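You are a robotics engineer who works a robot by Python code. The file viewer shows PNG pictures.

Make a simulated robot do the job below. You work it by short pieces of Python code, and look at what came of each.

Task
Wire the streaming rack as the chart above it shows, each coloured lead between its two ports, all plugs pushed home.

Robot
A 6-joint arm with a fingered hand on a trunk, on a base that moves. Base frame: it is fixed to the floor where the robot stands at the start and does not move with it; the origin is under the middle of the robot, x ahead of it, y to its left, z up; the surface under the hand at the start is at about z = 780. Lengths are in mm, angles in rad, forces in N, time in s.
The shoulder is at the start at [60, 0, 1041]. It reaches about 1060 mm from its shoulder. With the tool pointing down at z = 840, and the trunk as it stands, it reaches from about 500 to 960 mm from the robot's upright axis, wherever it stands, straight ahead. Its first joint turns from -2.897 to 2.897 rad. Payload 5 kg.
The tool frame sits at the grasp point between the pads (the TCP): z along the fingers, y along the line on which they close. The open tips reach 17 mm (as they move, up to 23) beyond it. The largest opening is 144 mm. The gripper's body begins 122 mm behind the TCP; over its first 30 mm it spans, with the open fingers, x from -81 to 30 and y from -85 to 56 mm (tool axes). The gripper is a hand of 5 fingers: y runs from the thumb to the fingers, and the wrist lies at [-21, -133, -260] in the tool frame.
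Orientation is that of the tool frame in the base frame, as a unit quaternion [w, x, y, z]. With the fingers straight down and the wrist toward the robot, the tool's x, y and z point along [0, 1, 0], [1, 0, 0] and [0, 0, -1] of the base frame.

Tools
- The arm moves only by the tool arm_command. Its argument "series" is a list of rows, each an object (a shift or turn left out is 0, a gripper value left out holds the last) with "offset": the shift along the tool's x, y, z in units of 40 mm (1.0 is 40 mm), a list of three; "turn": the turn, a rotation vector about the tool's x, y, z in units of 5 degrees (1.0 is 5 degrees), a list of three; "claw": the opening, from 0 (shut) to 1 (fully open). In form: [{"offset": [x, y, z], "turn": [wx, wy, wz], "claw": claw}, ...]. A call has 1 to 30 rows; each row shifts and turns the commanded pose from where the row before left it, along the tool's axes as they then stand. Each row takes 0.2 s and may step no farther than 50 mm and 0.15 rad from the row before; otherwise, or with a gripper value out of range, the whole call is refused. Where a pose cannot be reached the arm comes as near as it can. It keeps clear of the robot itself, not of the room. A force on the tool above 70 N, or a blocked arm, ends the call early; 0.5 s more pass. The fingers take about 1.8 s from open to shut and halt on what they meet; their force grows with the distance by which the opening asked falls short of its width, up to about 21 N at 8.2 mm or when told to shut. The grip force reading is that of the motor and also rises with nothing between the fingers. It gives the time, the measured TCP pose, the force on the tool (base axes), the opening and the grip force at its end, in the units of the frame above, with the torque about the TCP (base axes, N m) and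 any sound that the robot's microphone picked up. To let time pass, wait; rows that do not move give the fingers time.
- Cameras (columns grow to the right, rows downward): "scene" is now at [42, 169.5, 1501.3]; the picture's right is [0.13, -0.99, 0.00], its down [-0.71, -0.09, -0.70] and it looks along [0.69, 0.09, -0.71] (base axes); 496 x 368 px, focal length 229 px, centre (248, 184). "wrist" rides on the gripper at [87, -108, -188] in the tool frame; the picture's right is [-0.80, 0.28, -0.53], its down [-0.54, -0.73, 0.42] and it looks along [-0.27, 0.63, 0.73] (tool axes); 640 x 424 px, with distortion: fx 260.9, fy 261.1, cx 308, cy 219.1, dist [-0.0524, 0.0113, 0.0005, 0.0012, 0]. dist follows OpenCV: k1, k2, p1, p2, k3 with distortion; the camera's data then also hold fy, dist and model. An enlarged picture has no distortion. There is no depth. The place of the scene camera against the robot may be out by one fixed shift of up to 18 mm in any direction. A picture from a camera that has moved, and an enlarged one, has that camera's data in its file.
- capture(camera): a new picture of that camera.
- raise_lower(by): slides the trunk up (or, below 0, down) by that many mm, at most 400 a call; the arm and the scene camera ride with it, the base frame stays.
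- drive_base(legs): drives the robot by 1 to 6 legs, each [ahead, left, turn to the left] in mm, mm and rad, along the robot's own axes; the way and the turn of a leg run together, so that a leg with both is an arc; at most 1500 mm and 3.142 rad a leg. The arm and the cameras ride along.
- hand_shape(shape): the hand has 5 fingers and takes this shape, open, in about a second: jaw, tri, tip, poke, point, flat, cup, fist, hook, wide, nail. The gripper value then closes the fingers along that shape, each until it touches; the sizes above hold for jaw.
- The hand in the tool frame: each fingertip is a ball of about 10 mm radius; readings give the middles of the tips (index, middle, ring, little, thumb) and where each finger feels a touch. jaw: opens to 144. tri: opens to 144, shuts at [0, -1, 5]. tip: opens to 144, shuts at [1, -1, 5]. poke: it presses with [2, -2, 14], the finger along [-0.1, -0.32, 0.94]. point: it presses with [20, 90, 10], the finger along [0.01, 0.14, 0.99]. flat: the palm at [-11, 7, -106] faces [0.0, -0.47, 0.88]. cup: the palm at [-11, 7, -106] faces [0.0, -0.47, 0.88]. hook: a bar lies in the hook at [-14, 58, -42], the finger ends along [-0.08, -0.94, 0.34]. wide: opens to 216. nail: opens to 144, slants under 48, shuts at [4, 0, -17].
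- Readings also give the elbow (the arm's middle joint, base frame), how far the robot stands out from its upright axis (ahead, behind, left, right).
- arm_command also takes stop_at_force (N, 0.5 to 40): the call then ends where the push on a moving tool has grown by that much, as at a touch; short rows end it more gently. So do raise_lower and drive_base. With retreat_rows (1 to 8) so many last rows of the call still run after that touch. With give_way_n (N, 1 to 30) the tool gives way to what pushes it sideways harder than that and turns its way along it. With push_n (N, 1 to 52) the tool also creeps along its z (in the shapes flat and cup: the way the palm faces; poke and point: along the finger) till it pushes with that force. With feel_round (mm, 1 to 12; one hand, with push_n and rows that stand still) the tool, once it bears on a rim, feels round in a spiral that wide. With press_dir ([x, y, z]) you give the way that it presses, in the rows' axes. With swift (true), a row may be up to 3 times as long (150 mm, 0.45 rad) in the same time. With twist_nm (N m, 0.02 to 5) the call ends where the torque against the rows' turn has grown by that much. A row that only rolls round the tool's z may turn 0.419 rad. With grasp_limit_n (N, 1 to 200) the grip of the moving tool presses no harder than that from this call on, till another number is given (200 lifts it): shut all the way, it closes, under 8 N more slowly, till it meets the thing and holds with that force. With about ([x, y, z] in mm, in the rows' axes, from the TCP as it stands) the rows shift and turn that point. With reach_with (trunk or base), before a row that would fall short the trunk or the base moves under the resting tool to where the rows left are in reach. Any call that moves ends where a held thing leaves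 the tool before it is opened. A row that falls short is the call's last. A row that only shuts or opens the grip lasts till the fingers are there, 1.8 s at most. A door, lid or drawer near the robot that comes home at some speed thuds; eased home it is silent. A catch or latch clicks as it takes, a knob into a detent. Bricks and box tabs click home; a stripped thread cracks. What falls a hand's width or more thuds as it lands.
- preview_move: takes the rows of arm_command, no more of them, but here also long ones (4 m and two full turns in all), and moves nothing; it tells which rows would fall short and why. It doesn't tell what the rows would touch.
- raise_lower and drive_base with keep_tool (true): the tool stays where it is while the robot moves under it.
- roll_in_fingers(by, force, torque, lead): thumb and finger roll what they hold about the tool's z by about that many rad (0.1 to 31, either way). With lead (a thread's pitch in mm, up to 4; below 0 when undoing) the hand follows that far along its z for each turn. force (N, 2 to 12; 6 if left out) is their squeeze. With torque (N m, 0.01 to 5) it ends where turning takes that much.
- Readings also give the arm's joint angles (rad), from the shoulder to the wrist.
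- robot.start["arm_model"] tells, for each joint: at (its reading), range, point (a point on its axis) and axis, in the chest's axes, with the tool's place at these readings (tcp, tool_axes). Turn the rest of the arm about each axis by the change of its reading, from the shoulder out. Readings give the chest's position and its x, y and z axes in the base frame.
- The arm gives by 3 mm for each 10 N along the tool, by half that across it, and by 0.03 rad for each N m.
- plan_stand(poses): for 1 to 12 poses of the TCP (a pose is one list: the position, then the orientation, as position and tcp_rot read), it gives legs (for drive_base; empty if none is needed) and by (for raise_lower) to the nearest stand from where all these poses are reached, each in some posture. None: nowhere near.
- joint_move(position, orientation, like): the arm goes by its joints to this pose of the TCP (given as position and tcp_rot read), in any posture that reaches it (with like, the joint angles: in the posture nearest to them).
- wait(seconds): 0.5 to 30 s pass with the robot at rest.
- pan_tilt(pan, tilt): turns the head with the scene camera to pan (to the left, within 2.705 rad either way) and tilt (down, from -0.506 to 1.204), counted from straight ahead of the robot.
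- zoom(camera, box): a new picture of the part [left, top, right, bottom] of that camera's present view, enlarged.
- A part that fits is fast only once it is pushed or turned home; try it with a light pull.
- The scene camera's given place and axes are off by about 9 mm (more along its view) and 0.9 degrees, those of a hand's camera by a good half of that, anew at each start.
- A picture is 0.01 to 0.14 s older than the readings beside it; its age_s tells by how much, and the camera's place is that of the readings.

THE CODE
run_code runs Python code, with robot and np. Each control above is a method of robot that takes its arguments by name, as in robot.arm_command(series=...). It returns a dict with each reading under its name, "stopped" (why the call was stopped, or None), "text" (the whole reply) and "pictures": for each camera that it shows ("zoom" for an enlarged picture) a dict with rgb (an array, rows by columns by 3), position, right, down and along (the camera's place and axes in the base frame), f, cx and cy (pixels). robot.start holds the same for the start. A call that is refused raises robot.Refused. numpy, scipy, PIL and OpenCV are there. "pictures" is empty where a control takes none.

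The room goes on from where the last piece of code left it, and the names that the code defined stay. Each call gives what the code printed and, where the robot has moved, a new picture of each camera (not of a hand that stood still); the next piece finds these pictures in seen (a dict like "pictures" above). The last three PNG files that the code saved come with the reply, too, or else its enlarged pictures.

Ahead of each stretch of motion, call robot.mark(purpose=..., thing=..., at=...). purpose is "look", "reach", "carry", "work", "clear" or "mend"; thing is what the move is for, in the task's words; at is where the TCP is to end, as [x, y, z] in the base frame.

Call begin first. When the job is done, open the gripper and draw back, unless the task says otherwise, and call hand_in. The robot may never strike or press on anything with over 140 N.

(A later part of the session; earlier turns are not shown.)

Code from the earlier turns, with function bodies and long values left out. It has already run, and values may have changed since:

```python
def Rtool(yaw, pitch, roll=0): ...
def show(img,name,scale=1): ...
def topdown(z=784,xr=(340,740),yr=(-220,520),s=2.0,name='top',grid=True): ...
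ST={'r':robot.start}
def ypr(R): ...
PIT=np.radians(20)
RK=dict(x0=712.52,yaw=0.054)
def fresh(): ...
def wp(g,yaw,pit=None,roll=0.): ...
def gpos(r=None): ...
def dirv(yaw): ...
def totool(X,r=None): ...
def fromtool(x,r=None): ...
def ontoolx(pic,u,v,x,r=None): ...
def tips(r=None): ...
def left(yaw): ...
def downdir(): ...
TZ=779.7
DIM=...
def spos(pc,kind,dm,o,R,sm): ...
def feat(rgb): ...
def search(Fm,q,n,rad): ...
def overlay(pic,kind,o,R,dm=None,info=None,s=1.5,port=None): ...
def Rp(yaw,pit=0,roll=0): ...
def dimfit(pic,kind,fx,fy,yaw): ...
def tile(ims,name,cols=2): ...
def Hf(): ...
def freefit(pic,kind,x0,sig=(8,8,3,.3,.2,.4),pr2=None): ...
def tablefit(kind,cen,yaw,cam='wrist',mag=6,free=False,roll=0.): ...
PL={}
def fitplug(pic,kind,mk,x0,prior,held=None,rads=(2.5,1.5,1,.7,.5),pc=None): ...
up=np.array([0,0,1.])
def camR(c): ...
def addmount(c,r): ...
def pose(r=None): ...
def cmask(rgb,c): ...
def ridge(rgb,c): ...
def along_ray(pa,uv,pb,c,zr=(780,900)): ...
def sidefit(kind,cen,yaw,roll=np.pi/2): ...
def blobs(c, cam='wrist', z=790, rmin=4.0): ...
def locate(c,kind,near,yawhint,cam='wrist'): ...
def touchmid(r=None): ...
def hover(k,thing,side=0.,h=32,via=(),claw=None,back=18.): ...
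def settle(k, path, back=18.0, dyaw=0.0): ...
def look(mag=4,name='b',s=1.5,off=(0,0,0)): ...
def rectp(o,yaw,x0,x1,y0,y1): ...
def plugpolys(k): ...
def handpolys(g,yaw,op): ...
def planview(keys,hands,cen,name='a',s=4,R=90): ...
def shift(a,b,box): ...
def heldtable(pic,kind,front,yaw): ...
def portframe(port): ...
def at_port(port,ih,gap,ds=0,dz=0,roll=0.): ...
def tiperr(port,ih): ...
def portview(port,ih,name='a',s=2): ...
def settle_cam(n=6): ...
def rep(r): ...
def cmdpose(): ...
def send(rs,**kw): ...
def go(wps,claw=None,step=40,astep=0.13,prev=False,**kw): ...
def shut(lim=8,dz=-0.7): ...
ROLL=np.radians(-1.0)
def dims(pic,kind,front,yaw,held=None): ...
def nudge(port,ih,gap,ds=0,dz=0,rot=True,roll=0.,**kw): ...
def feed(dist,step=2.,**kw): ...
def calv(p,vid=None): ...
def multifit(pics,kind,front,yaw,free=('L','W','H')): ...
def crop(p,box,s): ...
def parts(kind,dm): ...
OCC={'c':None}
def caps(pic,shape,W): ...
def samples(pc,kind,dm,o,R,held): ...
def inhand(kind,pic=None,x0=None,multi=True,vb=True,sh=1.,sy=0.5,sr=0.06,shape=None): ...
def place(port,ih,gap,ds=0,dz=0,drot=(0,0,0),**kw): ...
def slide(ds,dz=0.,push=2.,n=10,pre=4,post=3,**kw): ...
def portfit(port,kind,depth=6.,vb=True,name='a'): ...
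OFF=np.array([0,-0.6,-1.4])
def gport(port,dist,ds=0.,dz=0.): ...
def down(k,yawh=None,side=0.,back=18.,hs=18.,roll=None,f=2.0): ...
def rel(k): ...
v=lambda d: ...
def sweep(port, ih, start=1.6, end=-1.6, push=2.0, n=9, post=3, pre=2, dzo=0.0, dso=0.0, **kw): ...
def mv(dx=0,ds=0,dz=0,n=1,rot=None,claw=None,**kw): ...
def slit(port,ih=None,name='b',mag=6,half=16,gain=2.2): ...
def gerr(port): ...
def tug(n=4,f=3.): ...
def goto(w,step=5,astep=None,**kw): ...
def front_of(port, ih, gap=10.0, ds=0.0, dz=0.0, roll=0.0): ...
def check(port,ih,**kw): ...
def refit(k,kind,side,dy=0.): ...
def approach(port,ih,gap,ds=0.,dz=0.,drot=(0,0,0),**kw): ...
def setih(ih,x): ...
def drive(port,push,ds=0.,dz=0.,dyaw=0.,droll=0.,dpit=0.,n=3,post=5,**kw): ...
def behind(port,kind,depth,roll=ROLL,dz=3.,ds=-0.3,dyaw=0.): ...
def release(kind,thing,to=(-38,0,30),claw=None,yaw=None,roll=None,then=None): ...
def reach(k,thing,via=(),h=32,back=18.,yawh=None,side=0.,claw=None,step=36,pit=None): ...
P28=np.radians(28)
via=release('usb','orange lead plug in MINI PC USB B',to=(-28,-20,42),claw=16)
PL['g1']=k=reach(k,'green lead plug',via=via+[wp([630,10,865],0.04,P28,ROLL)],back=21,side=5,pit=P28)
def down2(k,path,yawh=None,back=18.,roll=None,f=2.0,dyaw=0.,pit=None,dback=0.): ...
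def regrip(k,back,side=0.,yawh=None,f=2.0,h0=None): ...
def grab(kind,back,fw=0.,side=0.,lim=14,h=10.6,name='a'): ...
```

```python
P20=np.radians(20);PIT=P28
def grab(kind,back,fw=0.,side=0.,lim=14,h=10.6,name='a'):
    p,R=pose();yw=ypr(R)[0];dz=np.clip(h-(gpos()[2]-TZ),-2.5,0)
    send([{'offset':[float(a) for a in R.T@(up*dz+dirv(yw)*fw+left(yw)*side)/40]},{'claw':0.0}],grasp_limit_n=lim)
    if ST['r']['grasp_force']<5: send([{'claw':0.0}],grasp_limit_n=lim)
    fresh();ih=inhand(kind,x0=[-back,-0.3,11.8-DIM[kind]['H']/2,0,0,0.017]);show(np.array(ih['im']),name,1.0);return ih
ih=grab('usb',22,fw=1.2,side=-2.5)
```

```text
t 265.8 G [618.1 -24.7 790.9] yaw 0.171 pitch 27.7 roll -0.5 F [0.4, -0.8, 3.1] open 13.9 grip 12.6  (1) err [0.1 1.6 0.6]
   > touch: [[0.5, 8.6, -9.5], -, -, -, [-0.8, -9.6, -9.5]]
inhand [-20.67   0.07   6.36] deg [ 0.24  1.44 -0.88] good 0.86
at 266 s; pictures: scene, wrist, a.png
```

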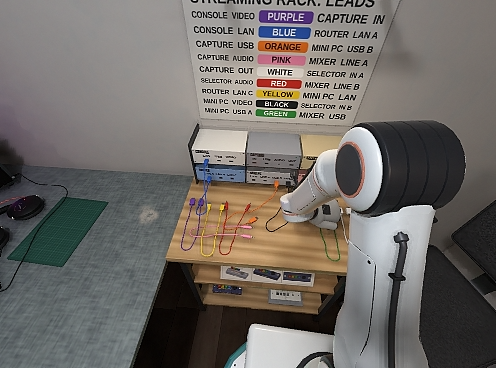

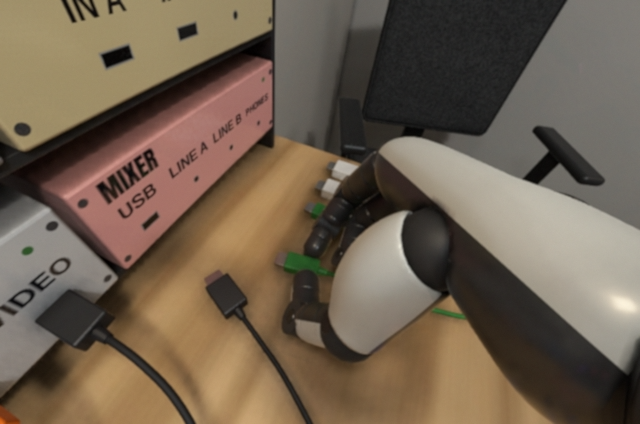

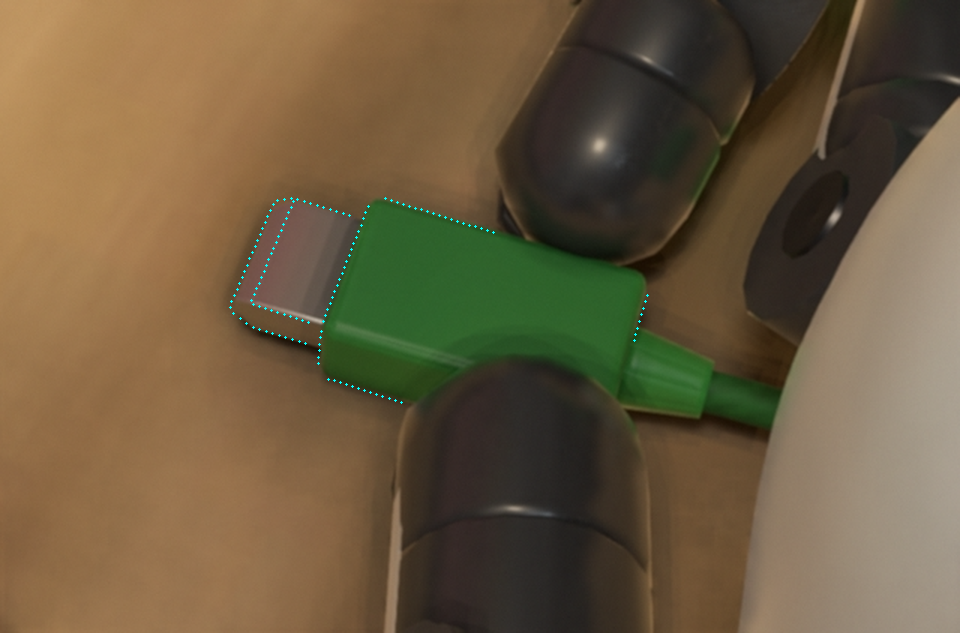

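```python
def front_of(port,ih,gap=10.,ds=0.,dz=0.,roll=0.,dpit=0.,dyaw=0.):
    o,R=portframe(port);a=(RK['yaw']+dyaw,PIT+dpit,ROLL+roll);Rt=Rtool(*a);tip=o+R@(OFF+[-gap,ds,dz])
    return (tip-Rt@(ih['o']+ih['R']@[DIM[ih['kind']]['sl'],0,0]),a)
g0=gpos();w=front_of('pc_a',ih,7,dz=4,dpit=np.radians(-7),dyaw=-0.02,roll=-0.01)
robot.mark(purpose='carry',thing='green lead plug to MINI PC USB A',at=[float(a) for a in w[0]])
ST['cmd']=None
r=go([wp(g0+[0,1,12],0.17,roll=ROLL)],step=5)
if r['opening']>5:
    r=go([wp([620,5,850],0.2,roll=ROLL),wp([630,110,885],0.2,roll=ROLL),wp([655,178,866],0.07,PIT-0.08,roll=ROLL),w],step=30,astep=0.12)
    ih=check('pc_a',ih);slit('pc_a',gain=1.5,half=20);gerr('pc_a')
```

```text
t 267.1 G [617.2 -23.7 801.7] yaw 0.172 pitch 28.0 roll -1.2 F [0.8, -0.6, 0.2] open 11.1 grip 5.8  (1) err [-0.8 -0.1 -1.2]
   > touch: [[3.1, 8.2, -14.0], -, -, -, [1.7, -7.9, -16.6]]
t 269.8 G [677.2 184.6 842.3] yaw 0.031 pitch 21.0 roll -2.1 F [1.0, 0.2, -0.5] open 9.5 grip 6.6  (1) err [-0.2  1.3 -4.2]
   > touch: [[0.9, 7.5, -12.4], -, -, -, [0.5, -8.8, -13.7]]
inhand [-20.61   0.2    6.13] deg [ 1.67  0.94 -1.54] good 0.84
tip vs port (in, left, up) [-7.27  1.44 -1.67] angles [ 0.47 -6.11 -3.41]
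px/mm 22.552449810846383
G vs port (in,left,up) [-36.95   1.46   8.53]
at 270 s; pictures: scene, wrist, a.png, b.png
```

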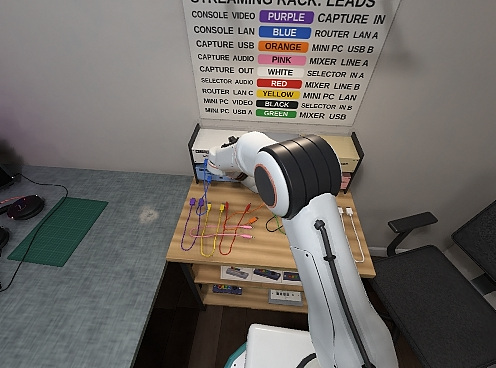

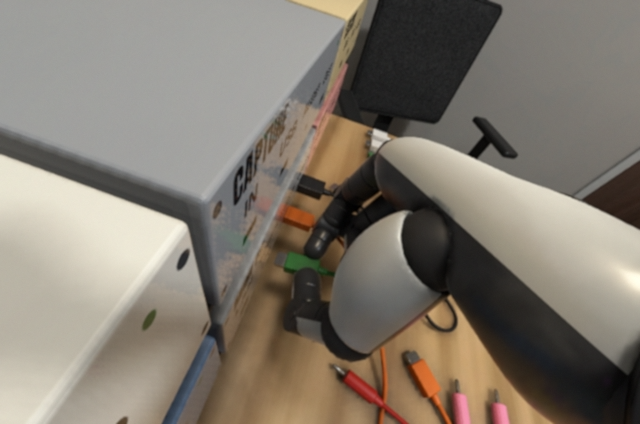

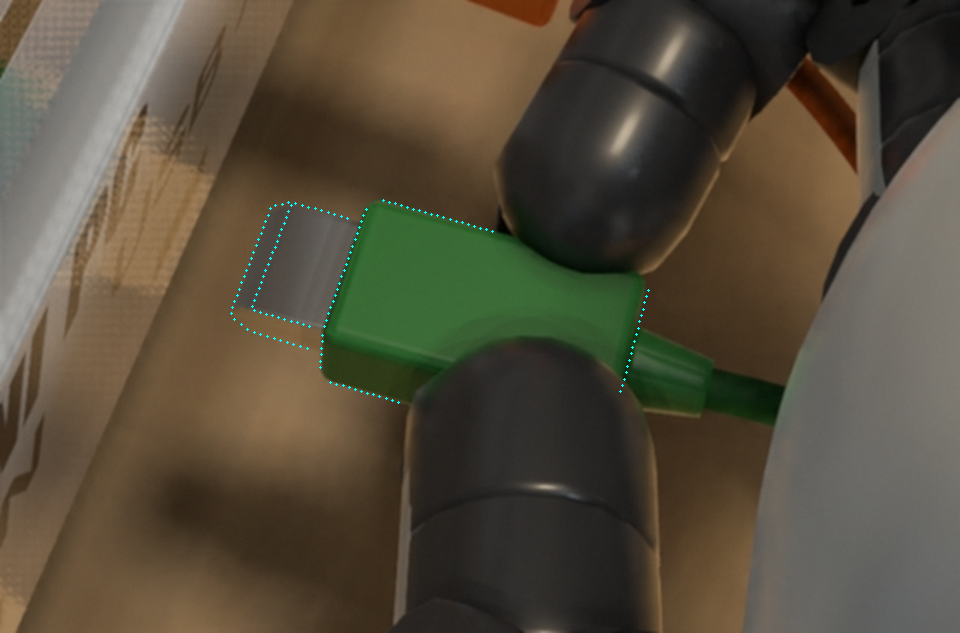

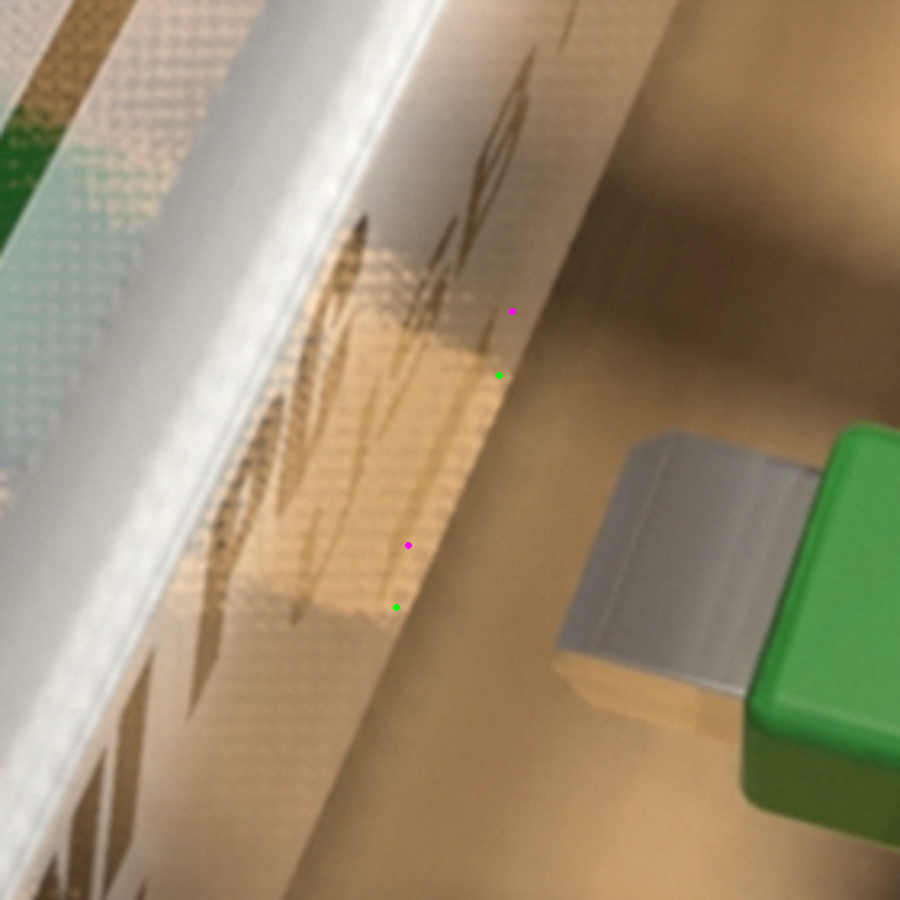

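```python
robot.mark(purpose='work',thing='green lead plug into MINI PC USB A',at=[float(a) for a in front_of('pc_a',ih,-9)[0]])
r=approach('pc_a',ih,2.2,-0.3,1.2,drot=(0.0,np.radians(-3.3),np.radians(1.7)),grasp_limit_n=200)
ih2=check('pc_a',ih);gerr('pc_a');print(r['torque'])
```

```text
t 271.0 G [681.2 182.8 842.6] yaw 0.032 pitch 18.0 roll -0.3 F [-0.1, 0.4, -0.8] open 10.1 grip 9.2  (1) err [-1.6  0.4 -2.8]
   > touch: [[3.2, 7.4, -13.3], -, -, -, [2.2, -8.3, -15.0]]
inhand [-20.7    0.13   6.2 ] deg [ 1.62  0.77 -1.44] good 0.87
tip vs port (in, left, up) [-3.81 -0.25 -3.06] angles [ 0.65 -9.2  -1.44]
G vs port (in,left,up) [-33.06  -0.58   8.8 ]
[0.02, 0.03, -0.01]
at 271 s; pictures: scene, wrist, a.png
```

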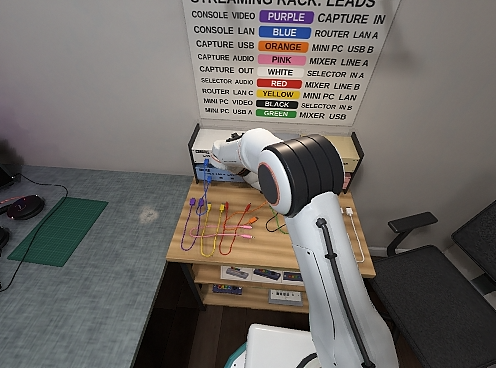

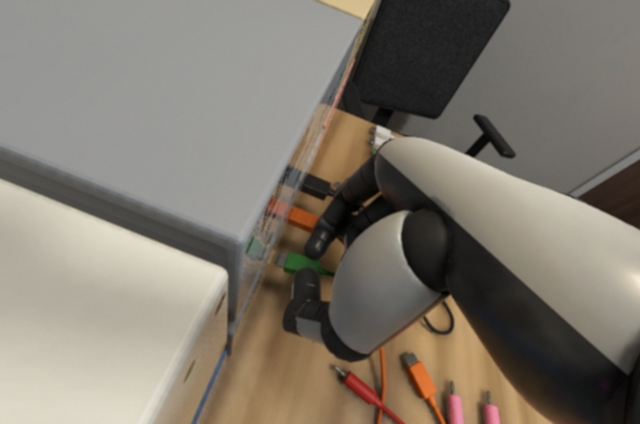

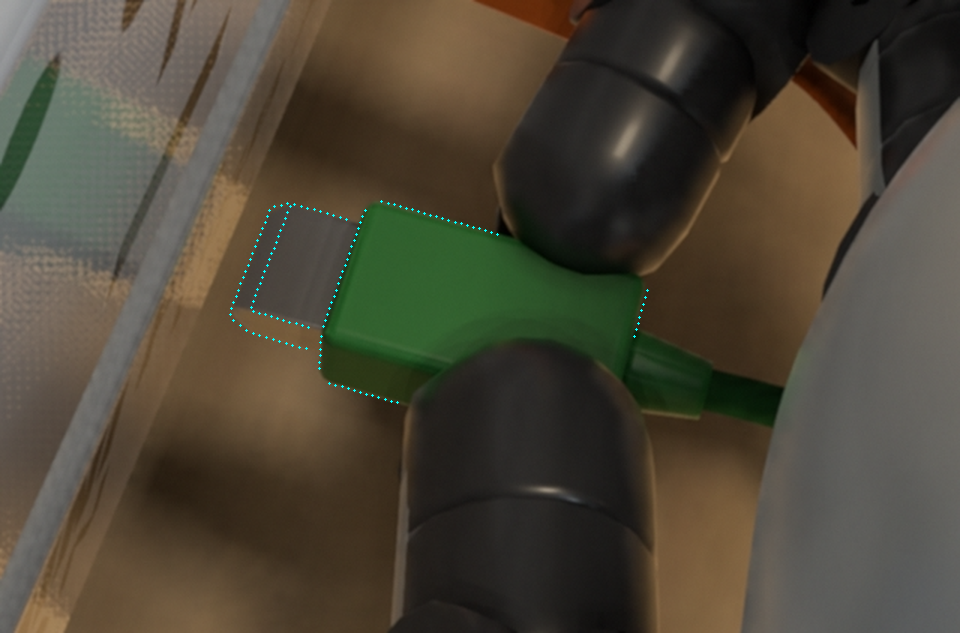

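```python
ih=ih2
r=sweep('pc_a',ih,start=0.9,end=-0.9,n=7,pre=3,post=2,push=2.8,dzo=0.5)
gerr('pc_a');e=tiperr('pc_a',ih)-OFF;print(r['torque']);look(5,'a',1.4,off=(15,0,-5));
```

```text
tip vs port (in, left, up) [-3.81 -0.25 -3.06] angles [ 0.65 -9.2  -1.44]
t 274.3 G [687.4 180.8 844.5] yaw 0.033 pitch 18.2 roll -0.3 F [-1.4, 2.2, 1.2] open 9.6 grip 10.5  (1) err 
   > mean force: [-2.18, 0.21, 0.64]
   > touch: [[1.0, 7.5, -9.5], -, -, -, [-0.9, -7.3, -11.3]]
G vs port (in,left,up) [-27.    -2.88  10.72]
tip vs port (in, left, up) [ 2.27 -2.54 -1.05] angles [ 0.67 -9.01 -1.45]
[0.0, -0.06, 0.06]
at 274 s; pictures: scene, wrist, a.png
```

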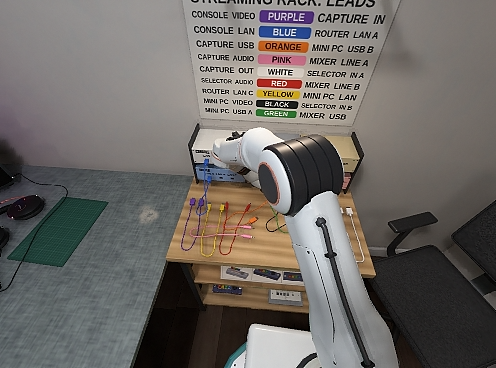

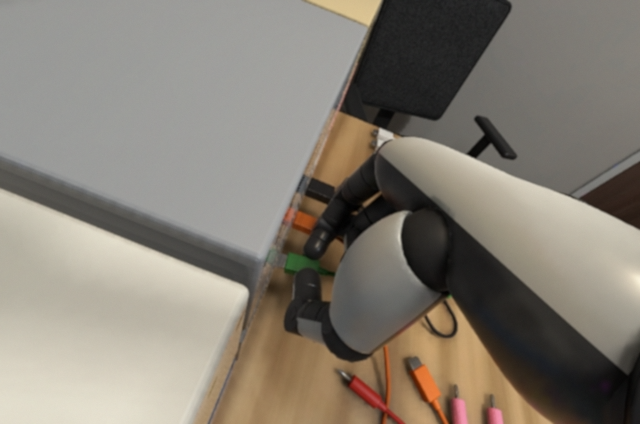

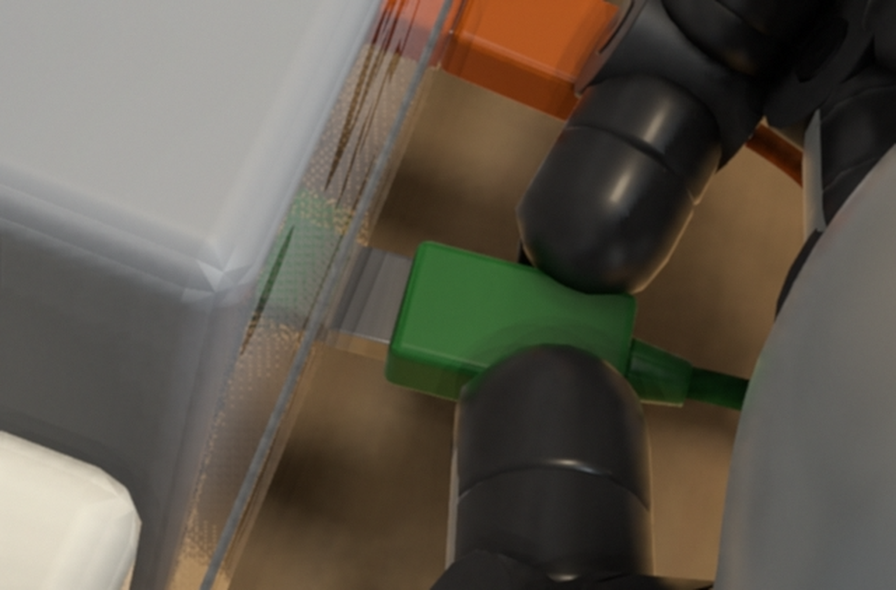

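```python
r=drive('pc_a',6.5,ds=2.0,n=3,post=3)
gerr('pc_a');e=tiperr('pc_a',ih)-OFF;print(r['torque']);x=portfit('pc_a','usb',3.5)
```

```text
t 275.7 G [687.7 183.4 844.5] yaw 0.030 pitch 18.3 roll -0.3 F [-6.1, -0.9, 2.7] open 9.7 grip 20.5  (1) err 
   > mean force: [-5.37, -1.37, 1.77]
   > touch: [[1.0, 7.9, -10.0], -, -, -, [0.5, -8.4, -11.1]]
G vs port (in,left,up) [-26.59  -0.29  10.68]
tip vs port (in, left, up) [ 2.7  -0.04 -1.05] angles [ 0.5  -8.96 -1.5 ]
[0.01, -0.04, -0.04]
in port: depth 2.5 of 9.2, left 0.4 up -0.1 deg [ 4.66 -1.61 -0.29] good 0.98
at 276 s; pictures: scene, wrist, a.png
```

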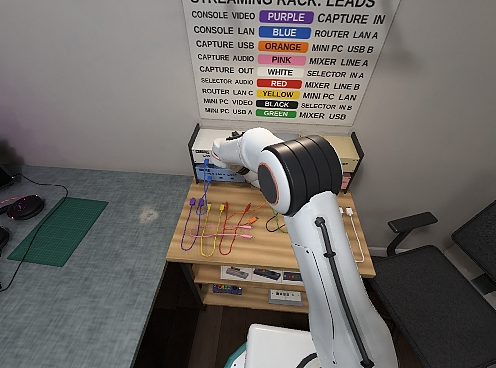

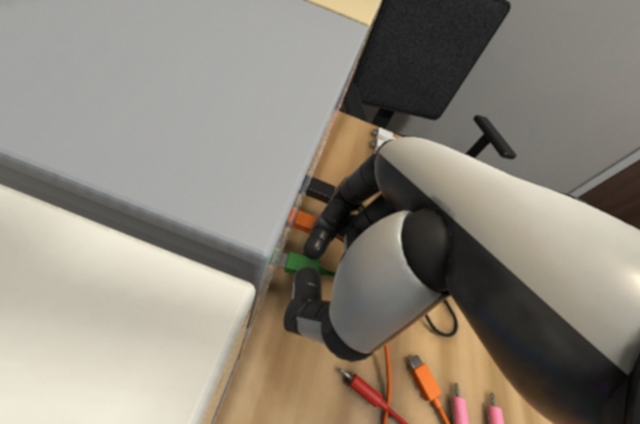

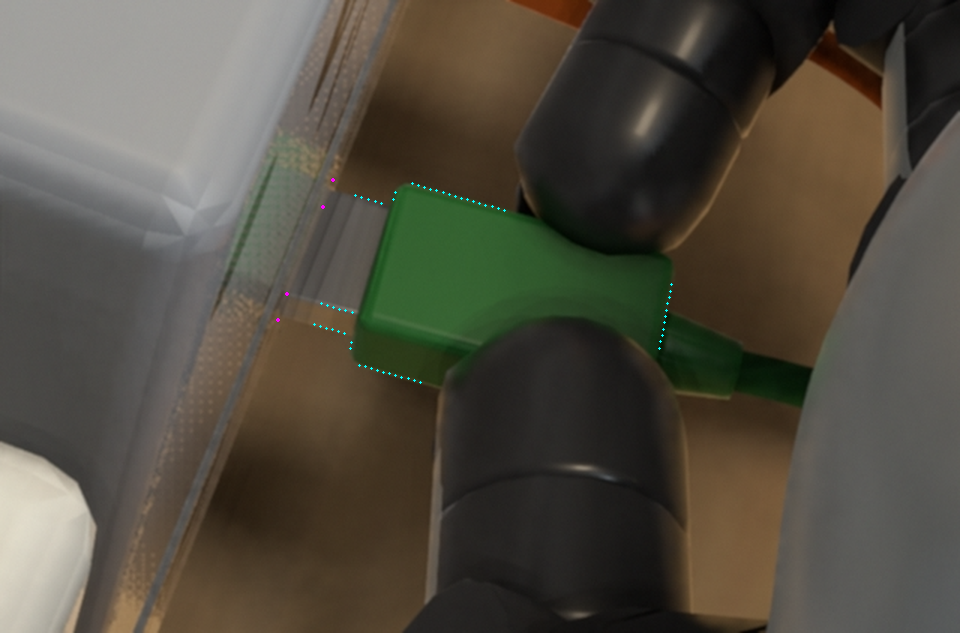

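```python
r=drive('pc_a',12.,droll=np.radians(-4.5),dpit=np.radians(7.0),dz=-2.6,ds=0.3,n=5,post=3)
gerr('pc_a');print(r['torque']);x=portfit('pc_a','usb',5)
```

```text
t 277.6 G [690.4 184.7 842.4] yaw 0.028 pitch 24.7 roll -4.6 F [-9.7, -1.3, 1.4] open 9.7 grip 21.2  (1) err 
   > mean force: [-9.37, -1.9, 0.7]
   > touch: [[0.1, 8.2, -8.7], -, -, -, [-2.7, -7.0, -9.5]]
G vs port (in,left,up) [-23.83   0.86   8.67]
[-0.01, -0.07, 0.04]
in port: depth 3.2 of 9.2, left 0.7 up -0.7 deg [ 4.55  1.94 -0.15] good 0.92
at 278 s; pictures: scene, wrist, a.png
```

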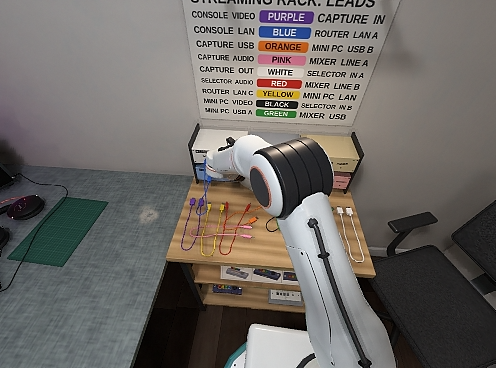

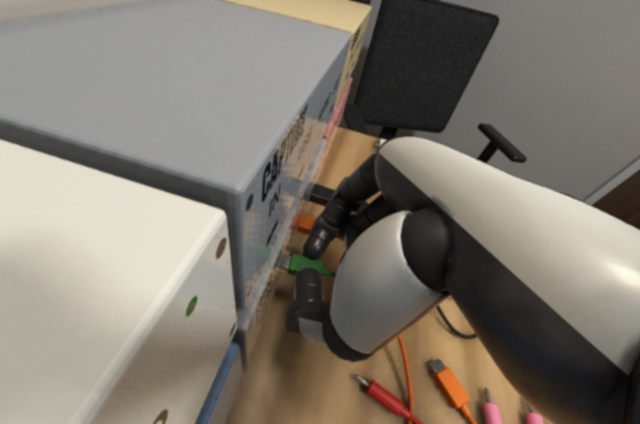

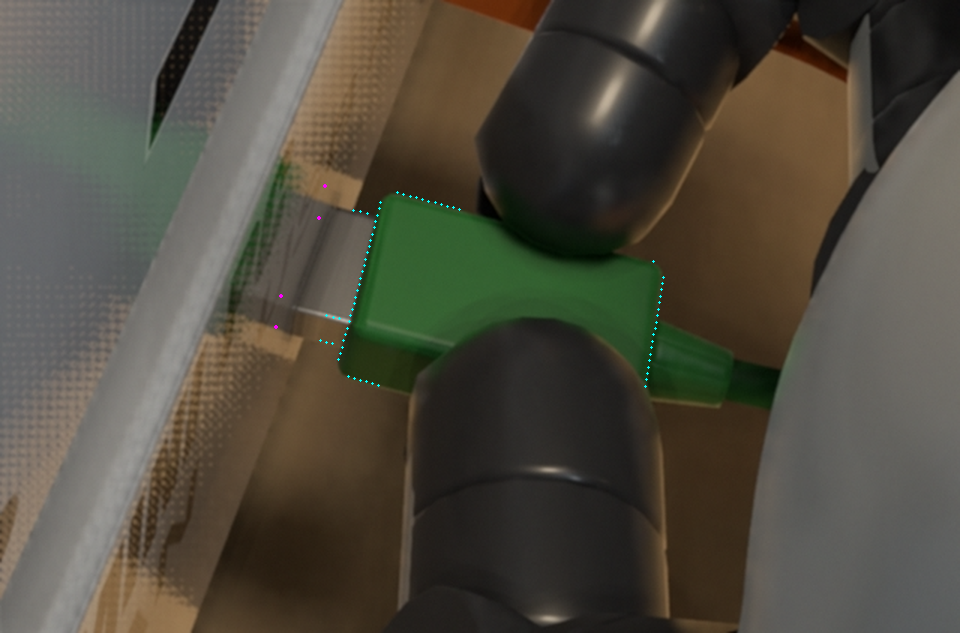

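```python
print(ST['r']['fingertips'])
r=drive('pc_a',14.,dyaw=-0.06,ds=0.8,dz=-0.3,n=3,post=2)
gerr('pc_a');print(r['torque']);x=portfit('pc_a','usb',6)
```

```text
[[4.8, 14.9, -15.9], [-12.7, -2.9, -84.0], [-36.1, -4.5, -93.1], [-53.1, -6.5, -100.5], [2.6, -15.6, -17.8]]
t 279.0 G [697.4 185.5 841.6] yaw -0.025 pitch 24.7 roll -4.7 F [-8.3, -1.4, 1.2] open 10.1 grip 20.6  (1) err 
   > mean force: [-8.63, -1.19, 0.93]
   > touch: [[0.1, 8.0, -8.6], -, -, -, [-1.4, -8.5, -8.8]]
G vs port (in,left,up) [-16.75   1.4    7.79]
[0.05, -0.1, 0.04]
in port: depth 6.6 of 9.2, left 0.9 up -0.9 deg [0.96 3.5  0.04] good 0.88
at 279 s; pictures: scene, wrist, a.png
```

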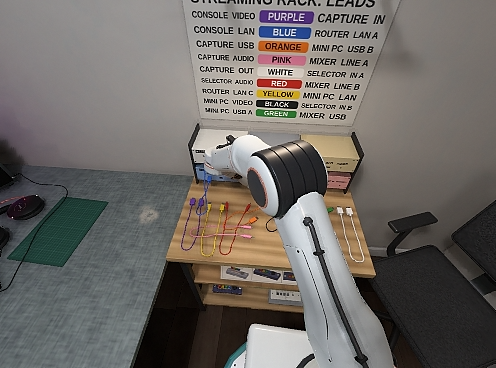

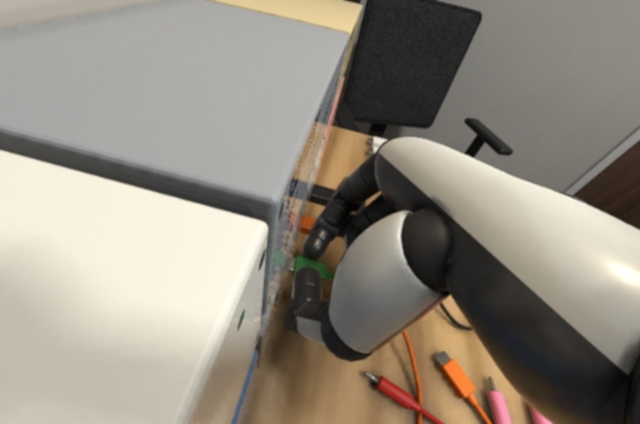

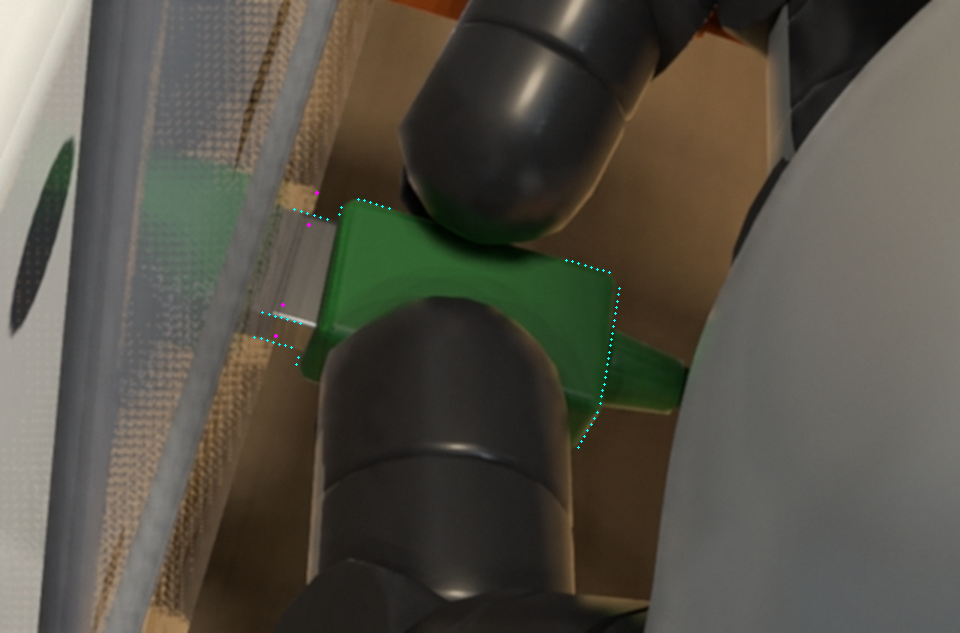

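```python
PIT=P20
r=behind('pc_a','usb',5.8,roll=np.radians(-10),dyaw=-0.02,dz=3.3,ds=0.)
e=gerr('pc_a');x=portfit('pc_a','usb',6)
```

```text
t 281.1 G [696.6 184.4 841.7] yaw -0.025 pitch 24.8 roll -4.7 F [-0.2, 0.0, -0.7] open 22.6 grip 0.0  (1) err [ 2.9 -1.   0.1]
G vs port (in,left,up) [-17.59   0.3    7.9 ]
t 282.5 G [669.2 183.2 838. ] yaw 0.024 pitch 20.2 roll -9.8 F [-0.3, 0.3, 0.4] open 22.6 grip 0.3  (1) err [-2.2  0.3  0.9]
G vs port (in,left,up) [-45.02   0.4    4.21]
in port: depth 5.2 of 9.2, left -1.3 up -1.0 deg [2.65 4.92 0.96] good 0.99
at 283 s; pictures: scene, wrist, a.png
```

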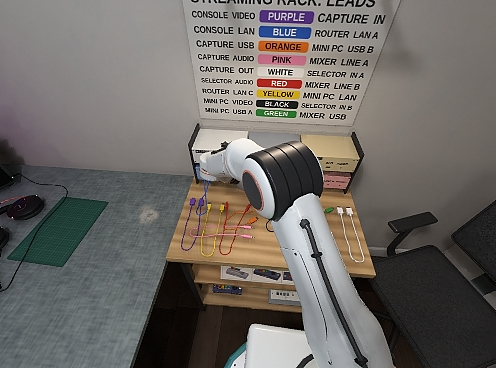

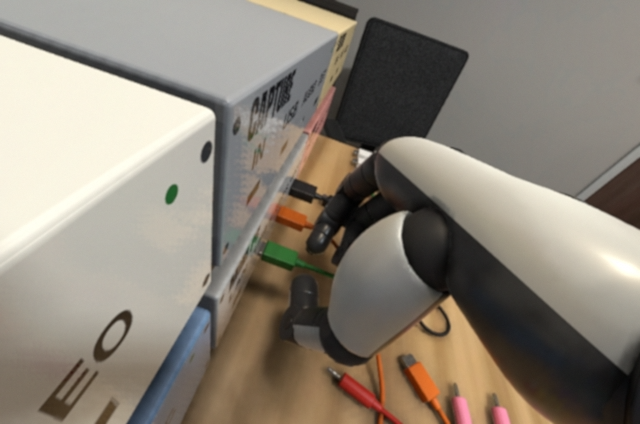

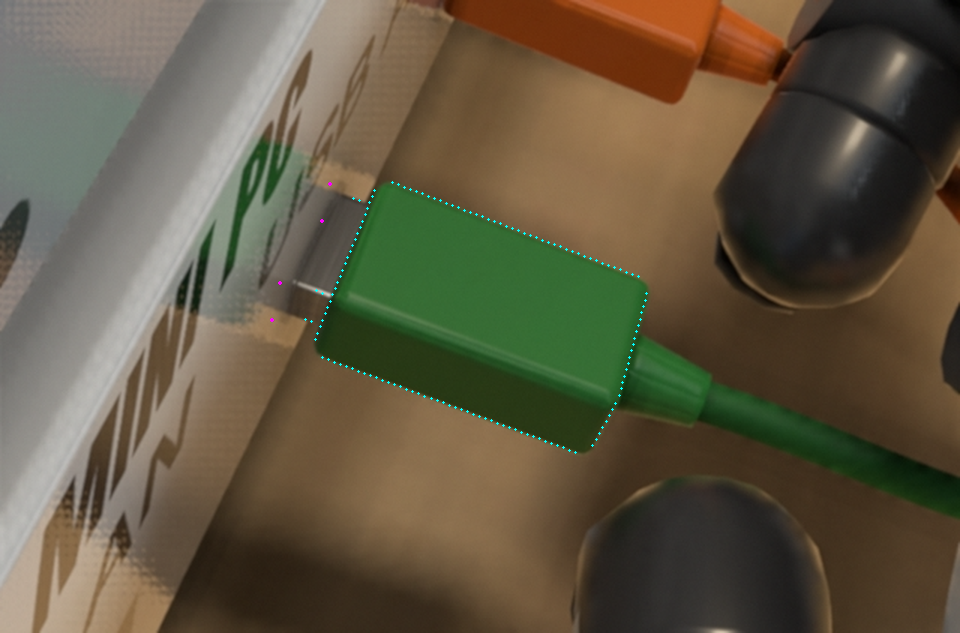

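```python
def shove(port,kind,x,push=18.,post=4):
    # x: portfit result. close round the strain relief, straighten and push home
    dm=DIM[kind];e=gerr(port);d=dm['L']+dm['sl']-x[0];lev=d+4+x[0]
    lat=x[1]-OFF[1]-lev*np.sin(x[3]);hz=x[2]-OFF[2]-lev*np.sin(x[4])
    t=np.array([-(d+11.3),lat*0.7,hz+5.0])-e;print('shift',t)
    R=pose()[1];send([{'offset':[float(a) for a in R.T@Rp(RK['yaw'])@t/40]},{'claw':0.0}],grasp_limit_n=200)
    if ST['r']['opening']>4: send([{'claw':0.0}])
    e=gerr(port)
    r=drive(port,push,ds=np.clip(-e[1],-2,2),dz=np.clip(4.3-e[2],-1,2.5),n=3,post=post)
    gerr(port);return portfit(port,kind,dm['sl']-0.5)
x=shove('pc_a','usb',x)
```

```text
G vs port (in,left,up) [-45.02   0.4    4.21]
shift [ 1.79 -2.24 -2.34]
t 284.6 G [671.8 182.1 834.5] yaw 0.023 pitch 20.2 roll -9.8 F [-11.1, -5.8, 0.1] open 0.0 grip 8.4  (2) err [-1.5  1.4 -0.2]
   > touch: [[13.8, 2.3, -10.0], -, -, -, [10.2, -6.0, -13.7]]
G vs port (in,left,up) [-42.46  -0.82   0.76]
t 286.5 G [676.3 181.5 835.5] yaw 0.021 pitch 20.2 roll -9.8 F [-18.1, -1.0, 1.0] open 0.0 grip 4.4  (1) err 
   > mean force: [-14.75, -0.74, 0.05]
   > touch: [[8.4, 3.4, -9.7], -, -, -, [3.9, -4.8, -14.1]]
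   > heard: snap
G vs port (in,left,up) [-38.07  -1.57   1.71]
in port: depth 8.8 of 9.2, left -0.5 up -1.6 deg [1.69 5.69 1.09] good 1.00
at 287 s; pictures: scene, wrist, a.png
```

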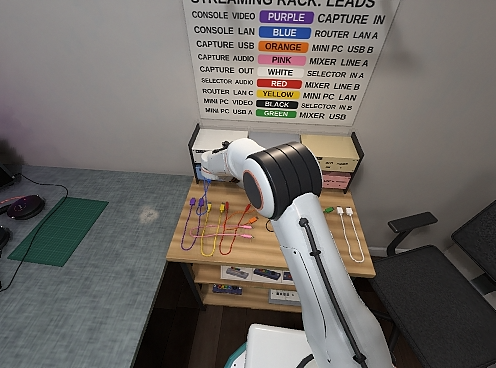

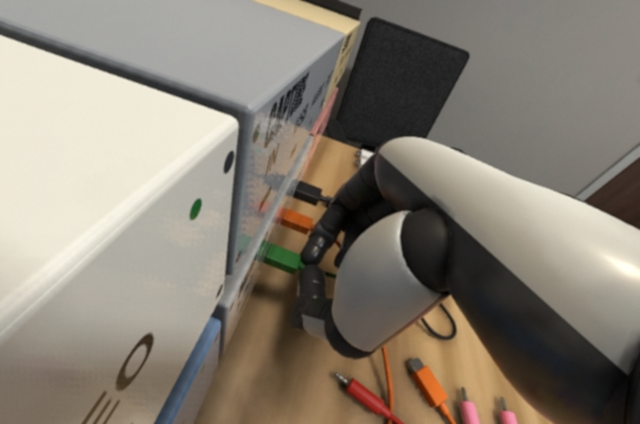

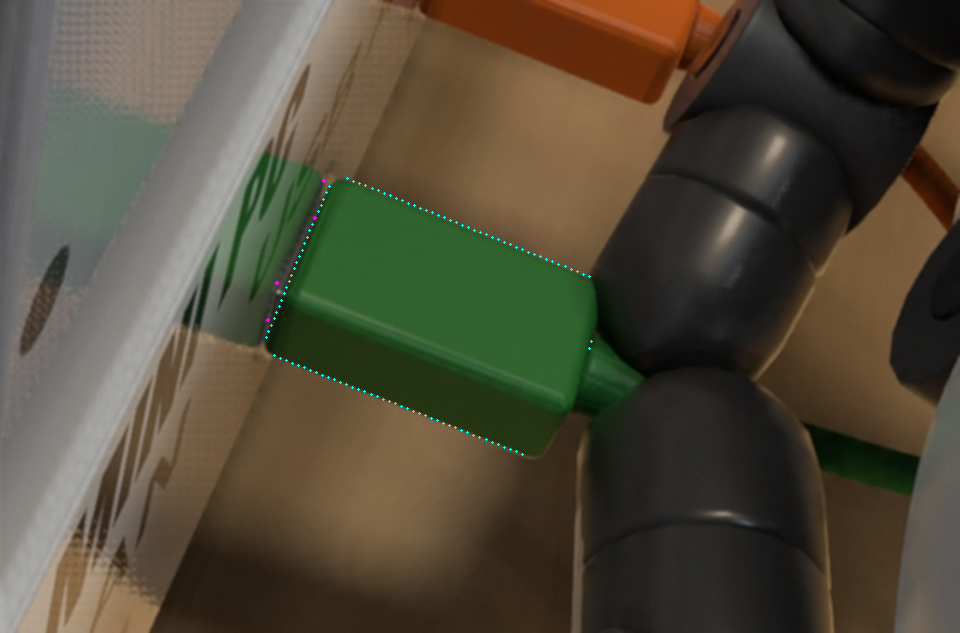

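```python
r=drive('pc_a',17.,ds=1.2,dz=2.6,n=3,post=1)
gerr('pc_a');x=portfit('pc_a','usb',9)
topdown();
```

```text
t 287.5 G [676.5 182.9 838.4] yaw 0.019 pitch 20.2 roll -9.8 F [-16.1, -2.3, -0.4] open 0.0 grip 5.8  (1) err 
   > touch: [[8.5, 2.0, -7.9], -, -, -, [4.0, -5.4, -13.0]]
G vs port (in,left,up) [-37.75  -0.17   4.61]
in port: depth 9.6 of 9.2, left -0.3 up -1.3 deg [0.63 2.55 0.92] good 0.99
at 288 s; pictures: scene, wrist, a.png, top.png
```

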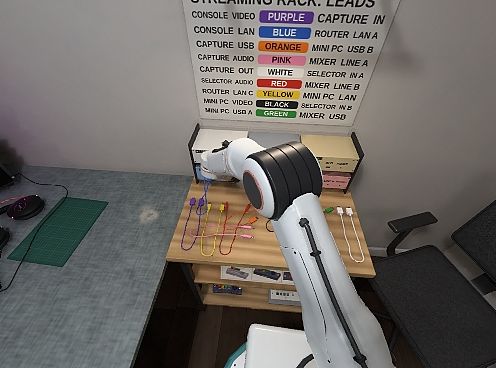

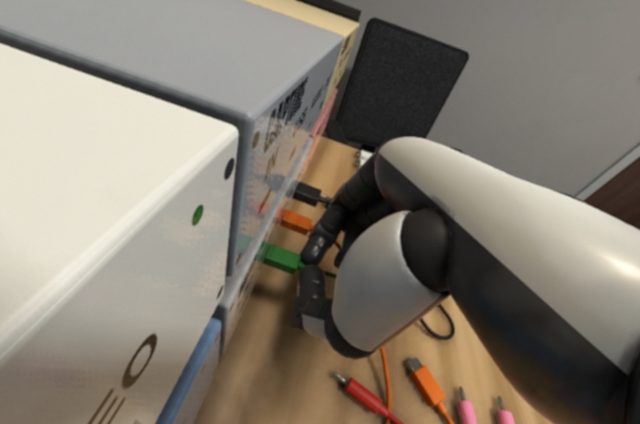

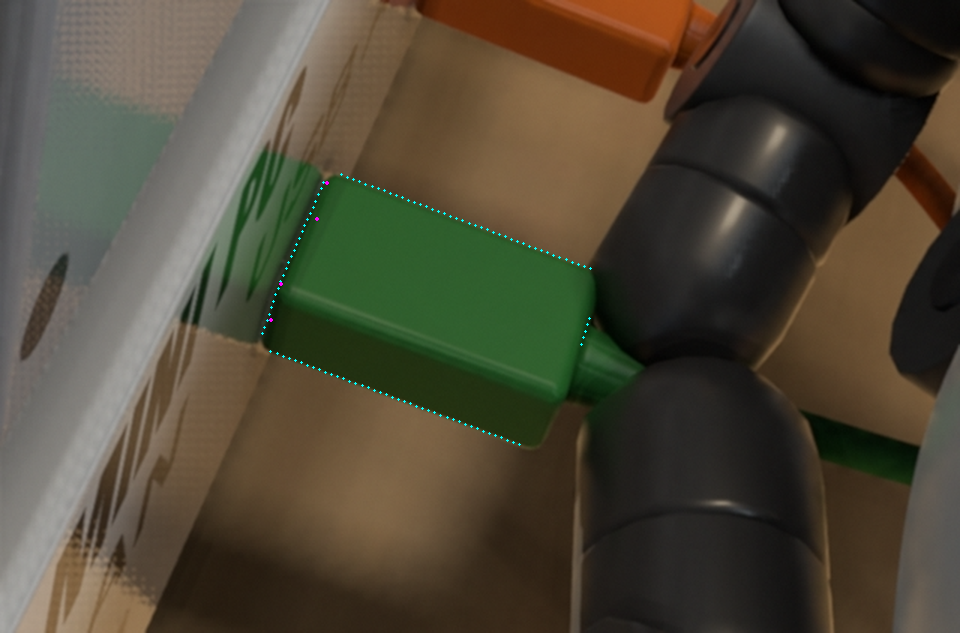

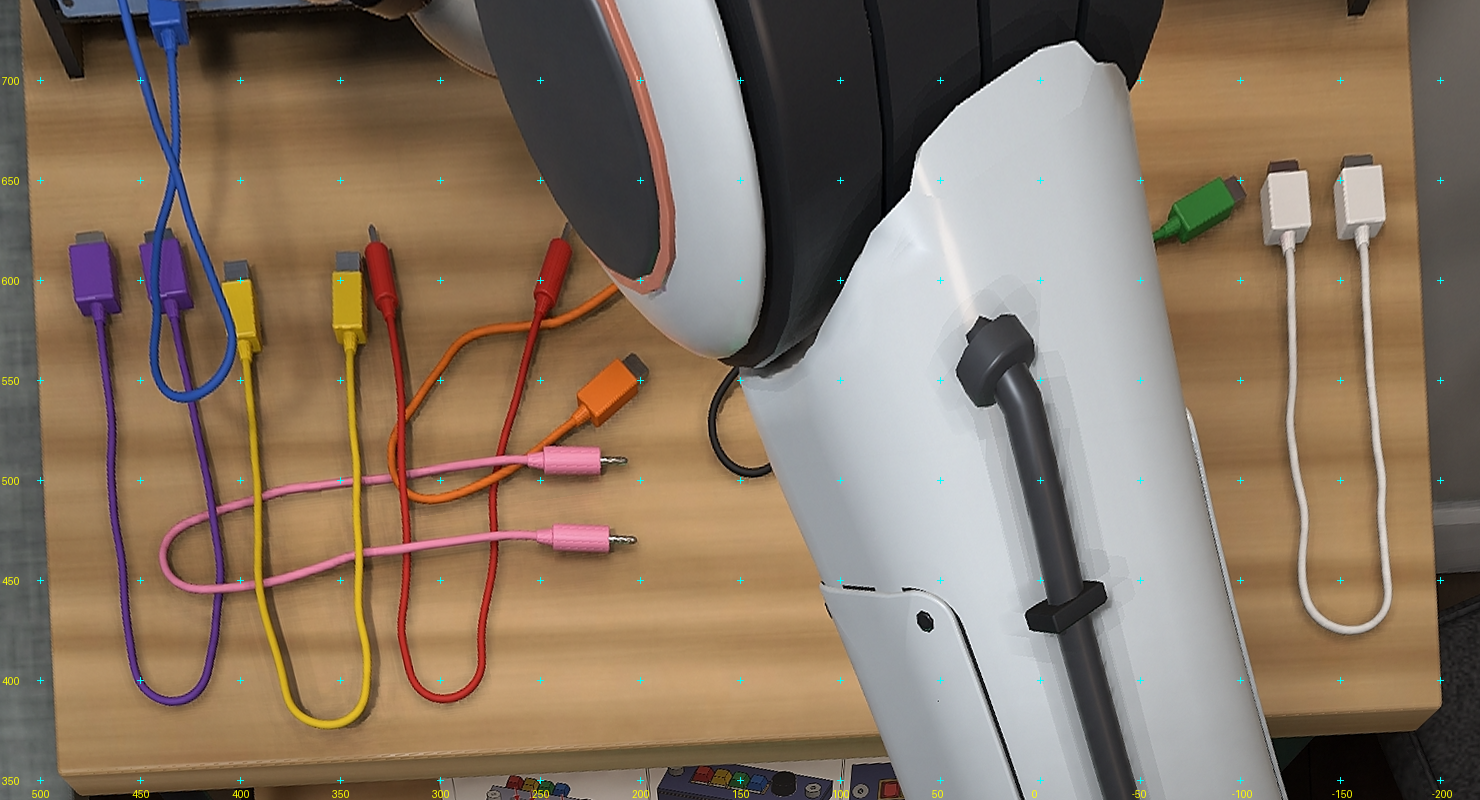

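```python
k=tablefit('usb',(636,-81),-1.0,'scene')
via=release('usb','green lead plug in MINI PC USB A',to=(-26,-20,45),claw=16)
PIT=P28
PL['g2']=k=reach(k,'other plug of the green lead',via=via+[wp([625,10,885],-0.3,P28,ROLL)],back=19,yawh=-0.68,h=36,claw=28,step=34)
look(2,'b',1.4);topdown();
```

```text
usb front [641.42 -92.25 784.67] yaw -1.035 pitch -0.6 roll 0.0 good 0.58
t 288.8 G [676.8 182.7 838.6] yaw 0.023 pitch 20.2 roll -9.8 F [-0.3, 1.0, 0.2] open 16.5 grip 0.0  (1) err [7.1 0.1 0.2]
   > mean force: [-0.38, 0.04, -0.12]
t 291.6 G [631.1 -74.6 816.7] yaw -0.678 pitch 27.7 roll -1.1 F [1.1, 0.5, 0.2] open 25.4 grip 0.0  (1) err [-0.7  1.4  1. ]
usb front [641.93 -91.6  784.64] yaw -1.043 pitch 0.8 roll -0.0 good 0.76
G vs plug: back 20.2 left -0.8 dyaw 0.365
at 292 s; pictures: scene, wrist, a.png, b.png, top.png
```

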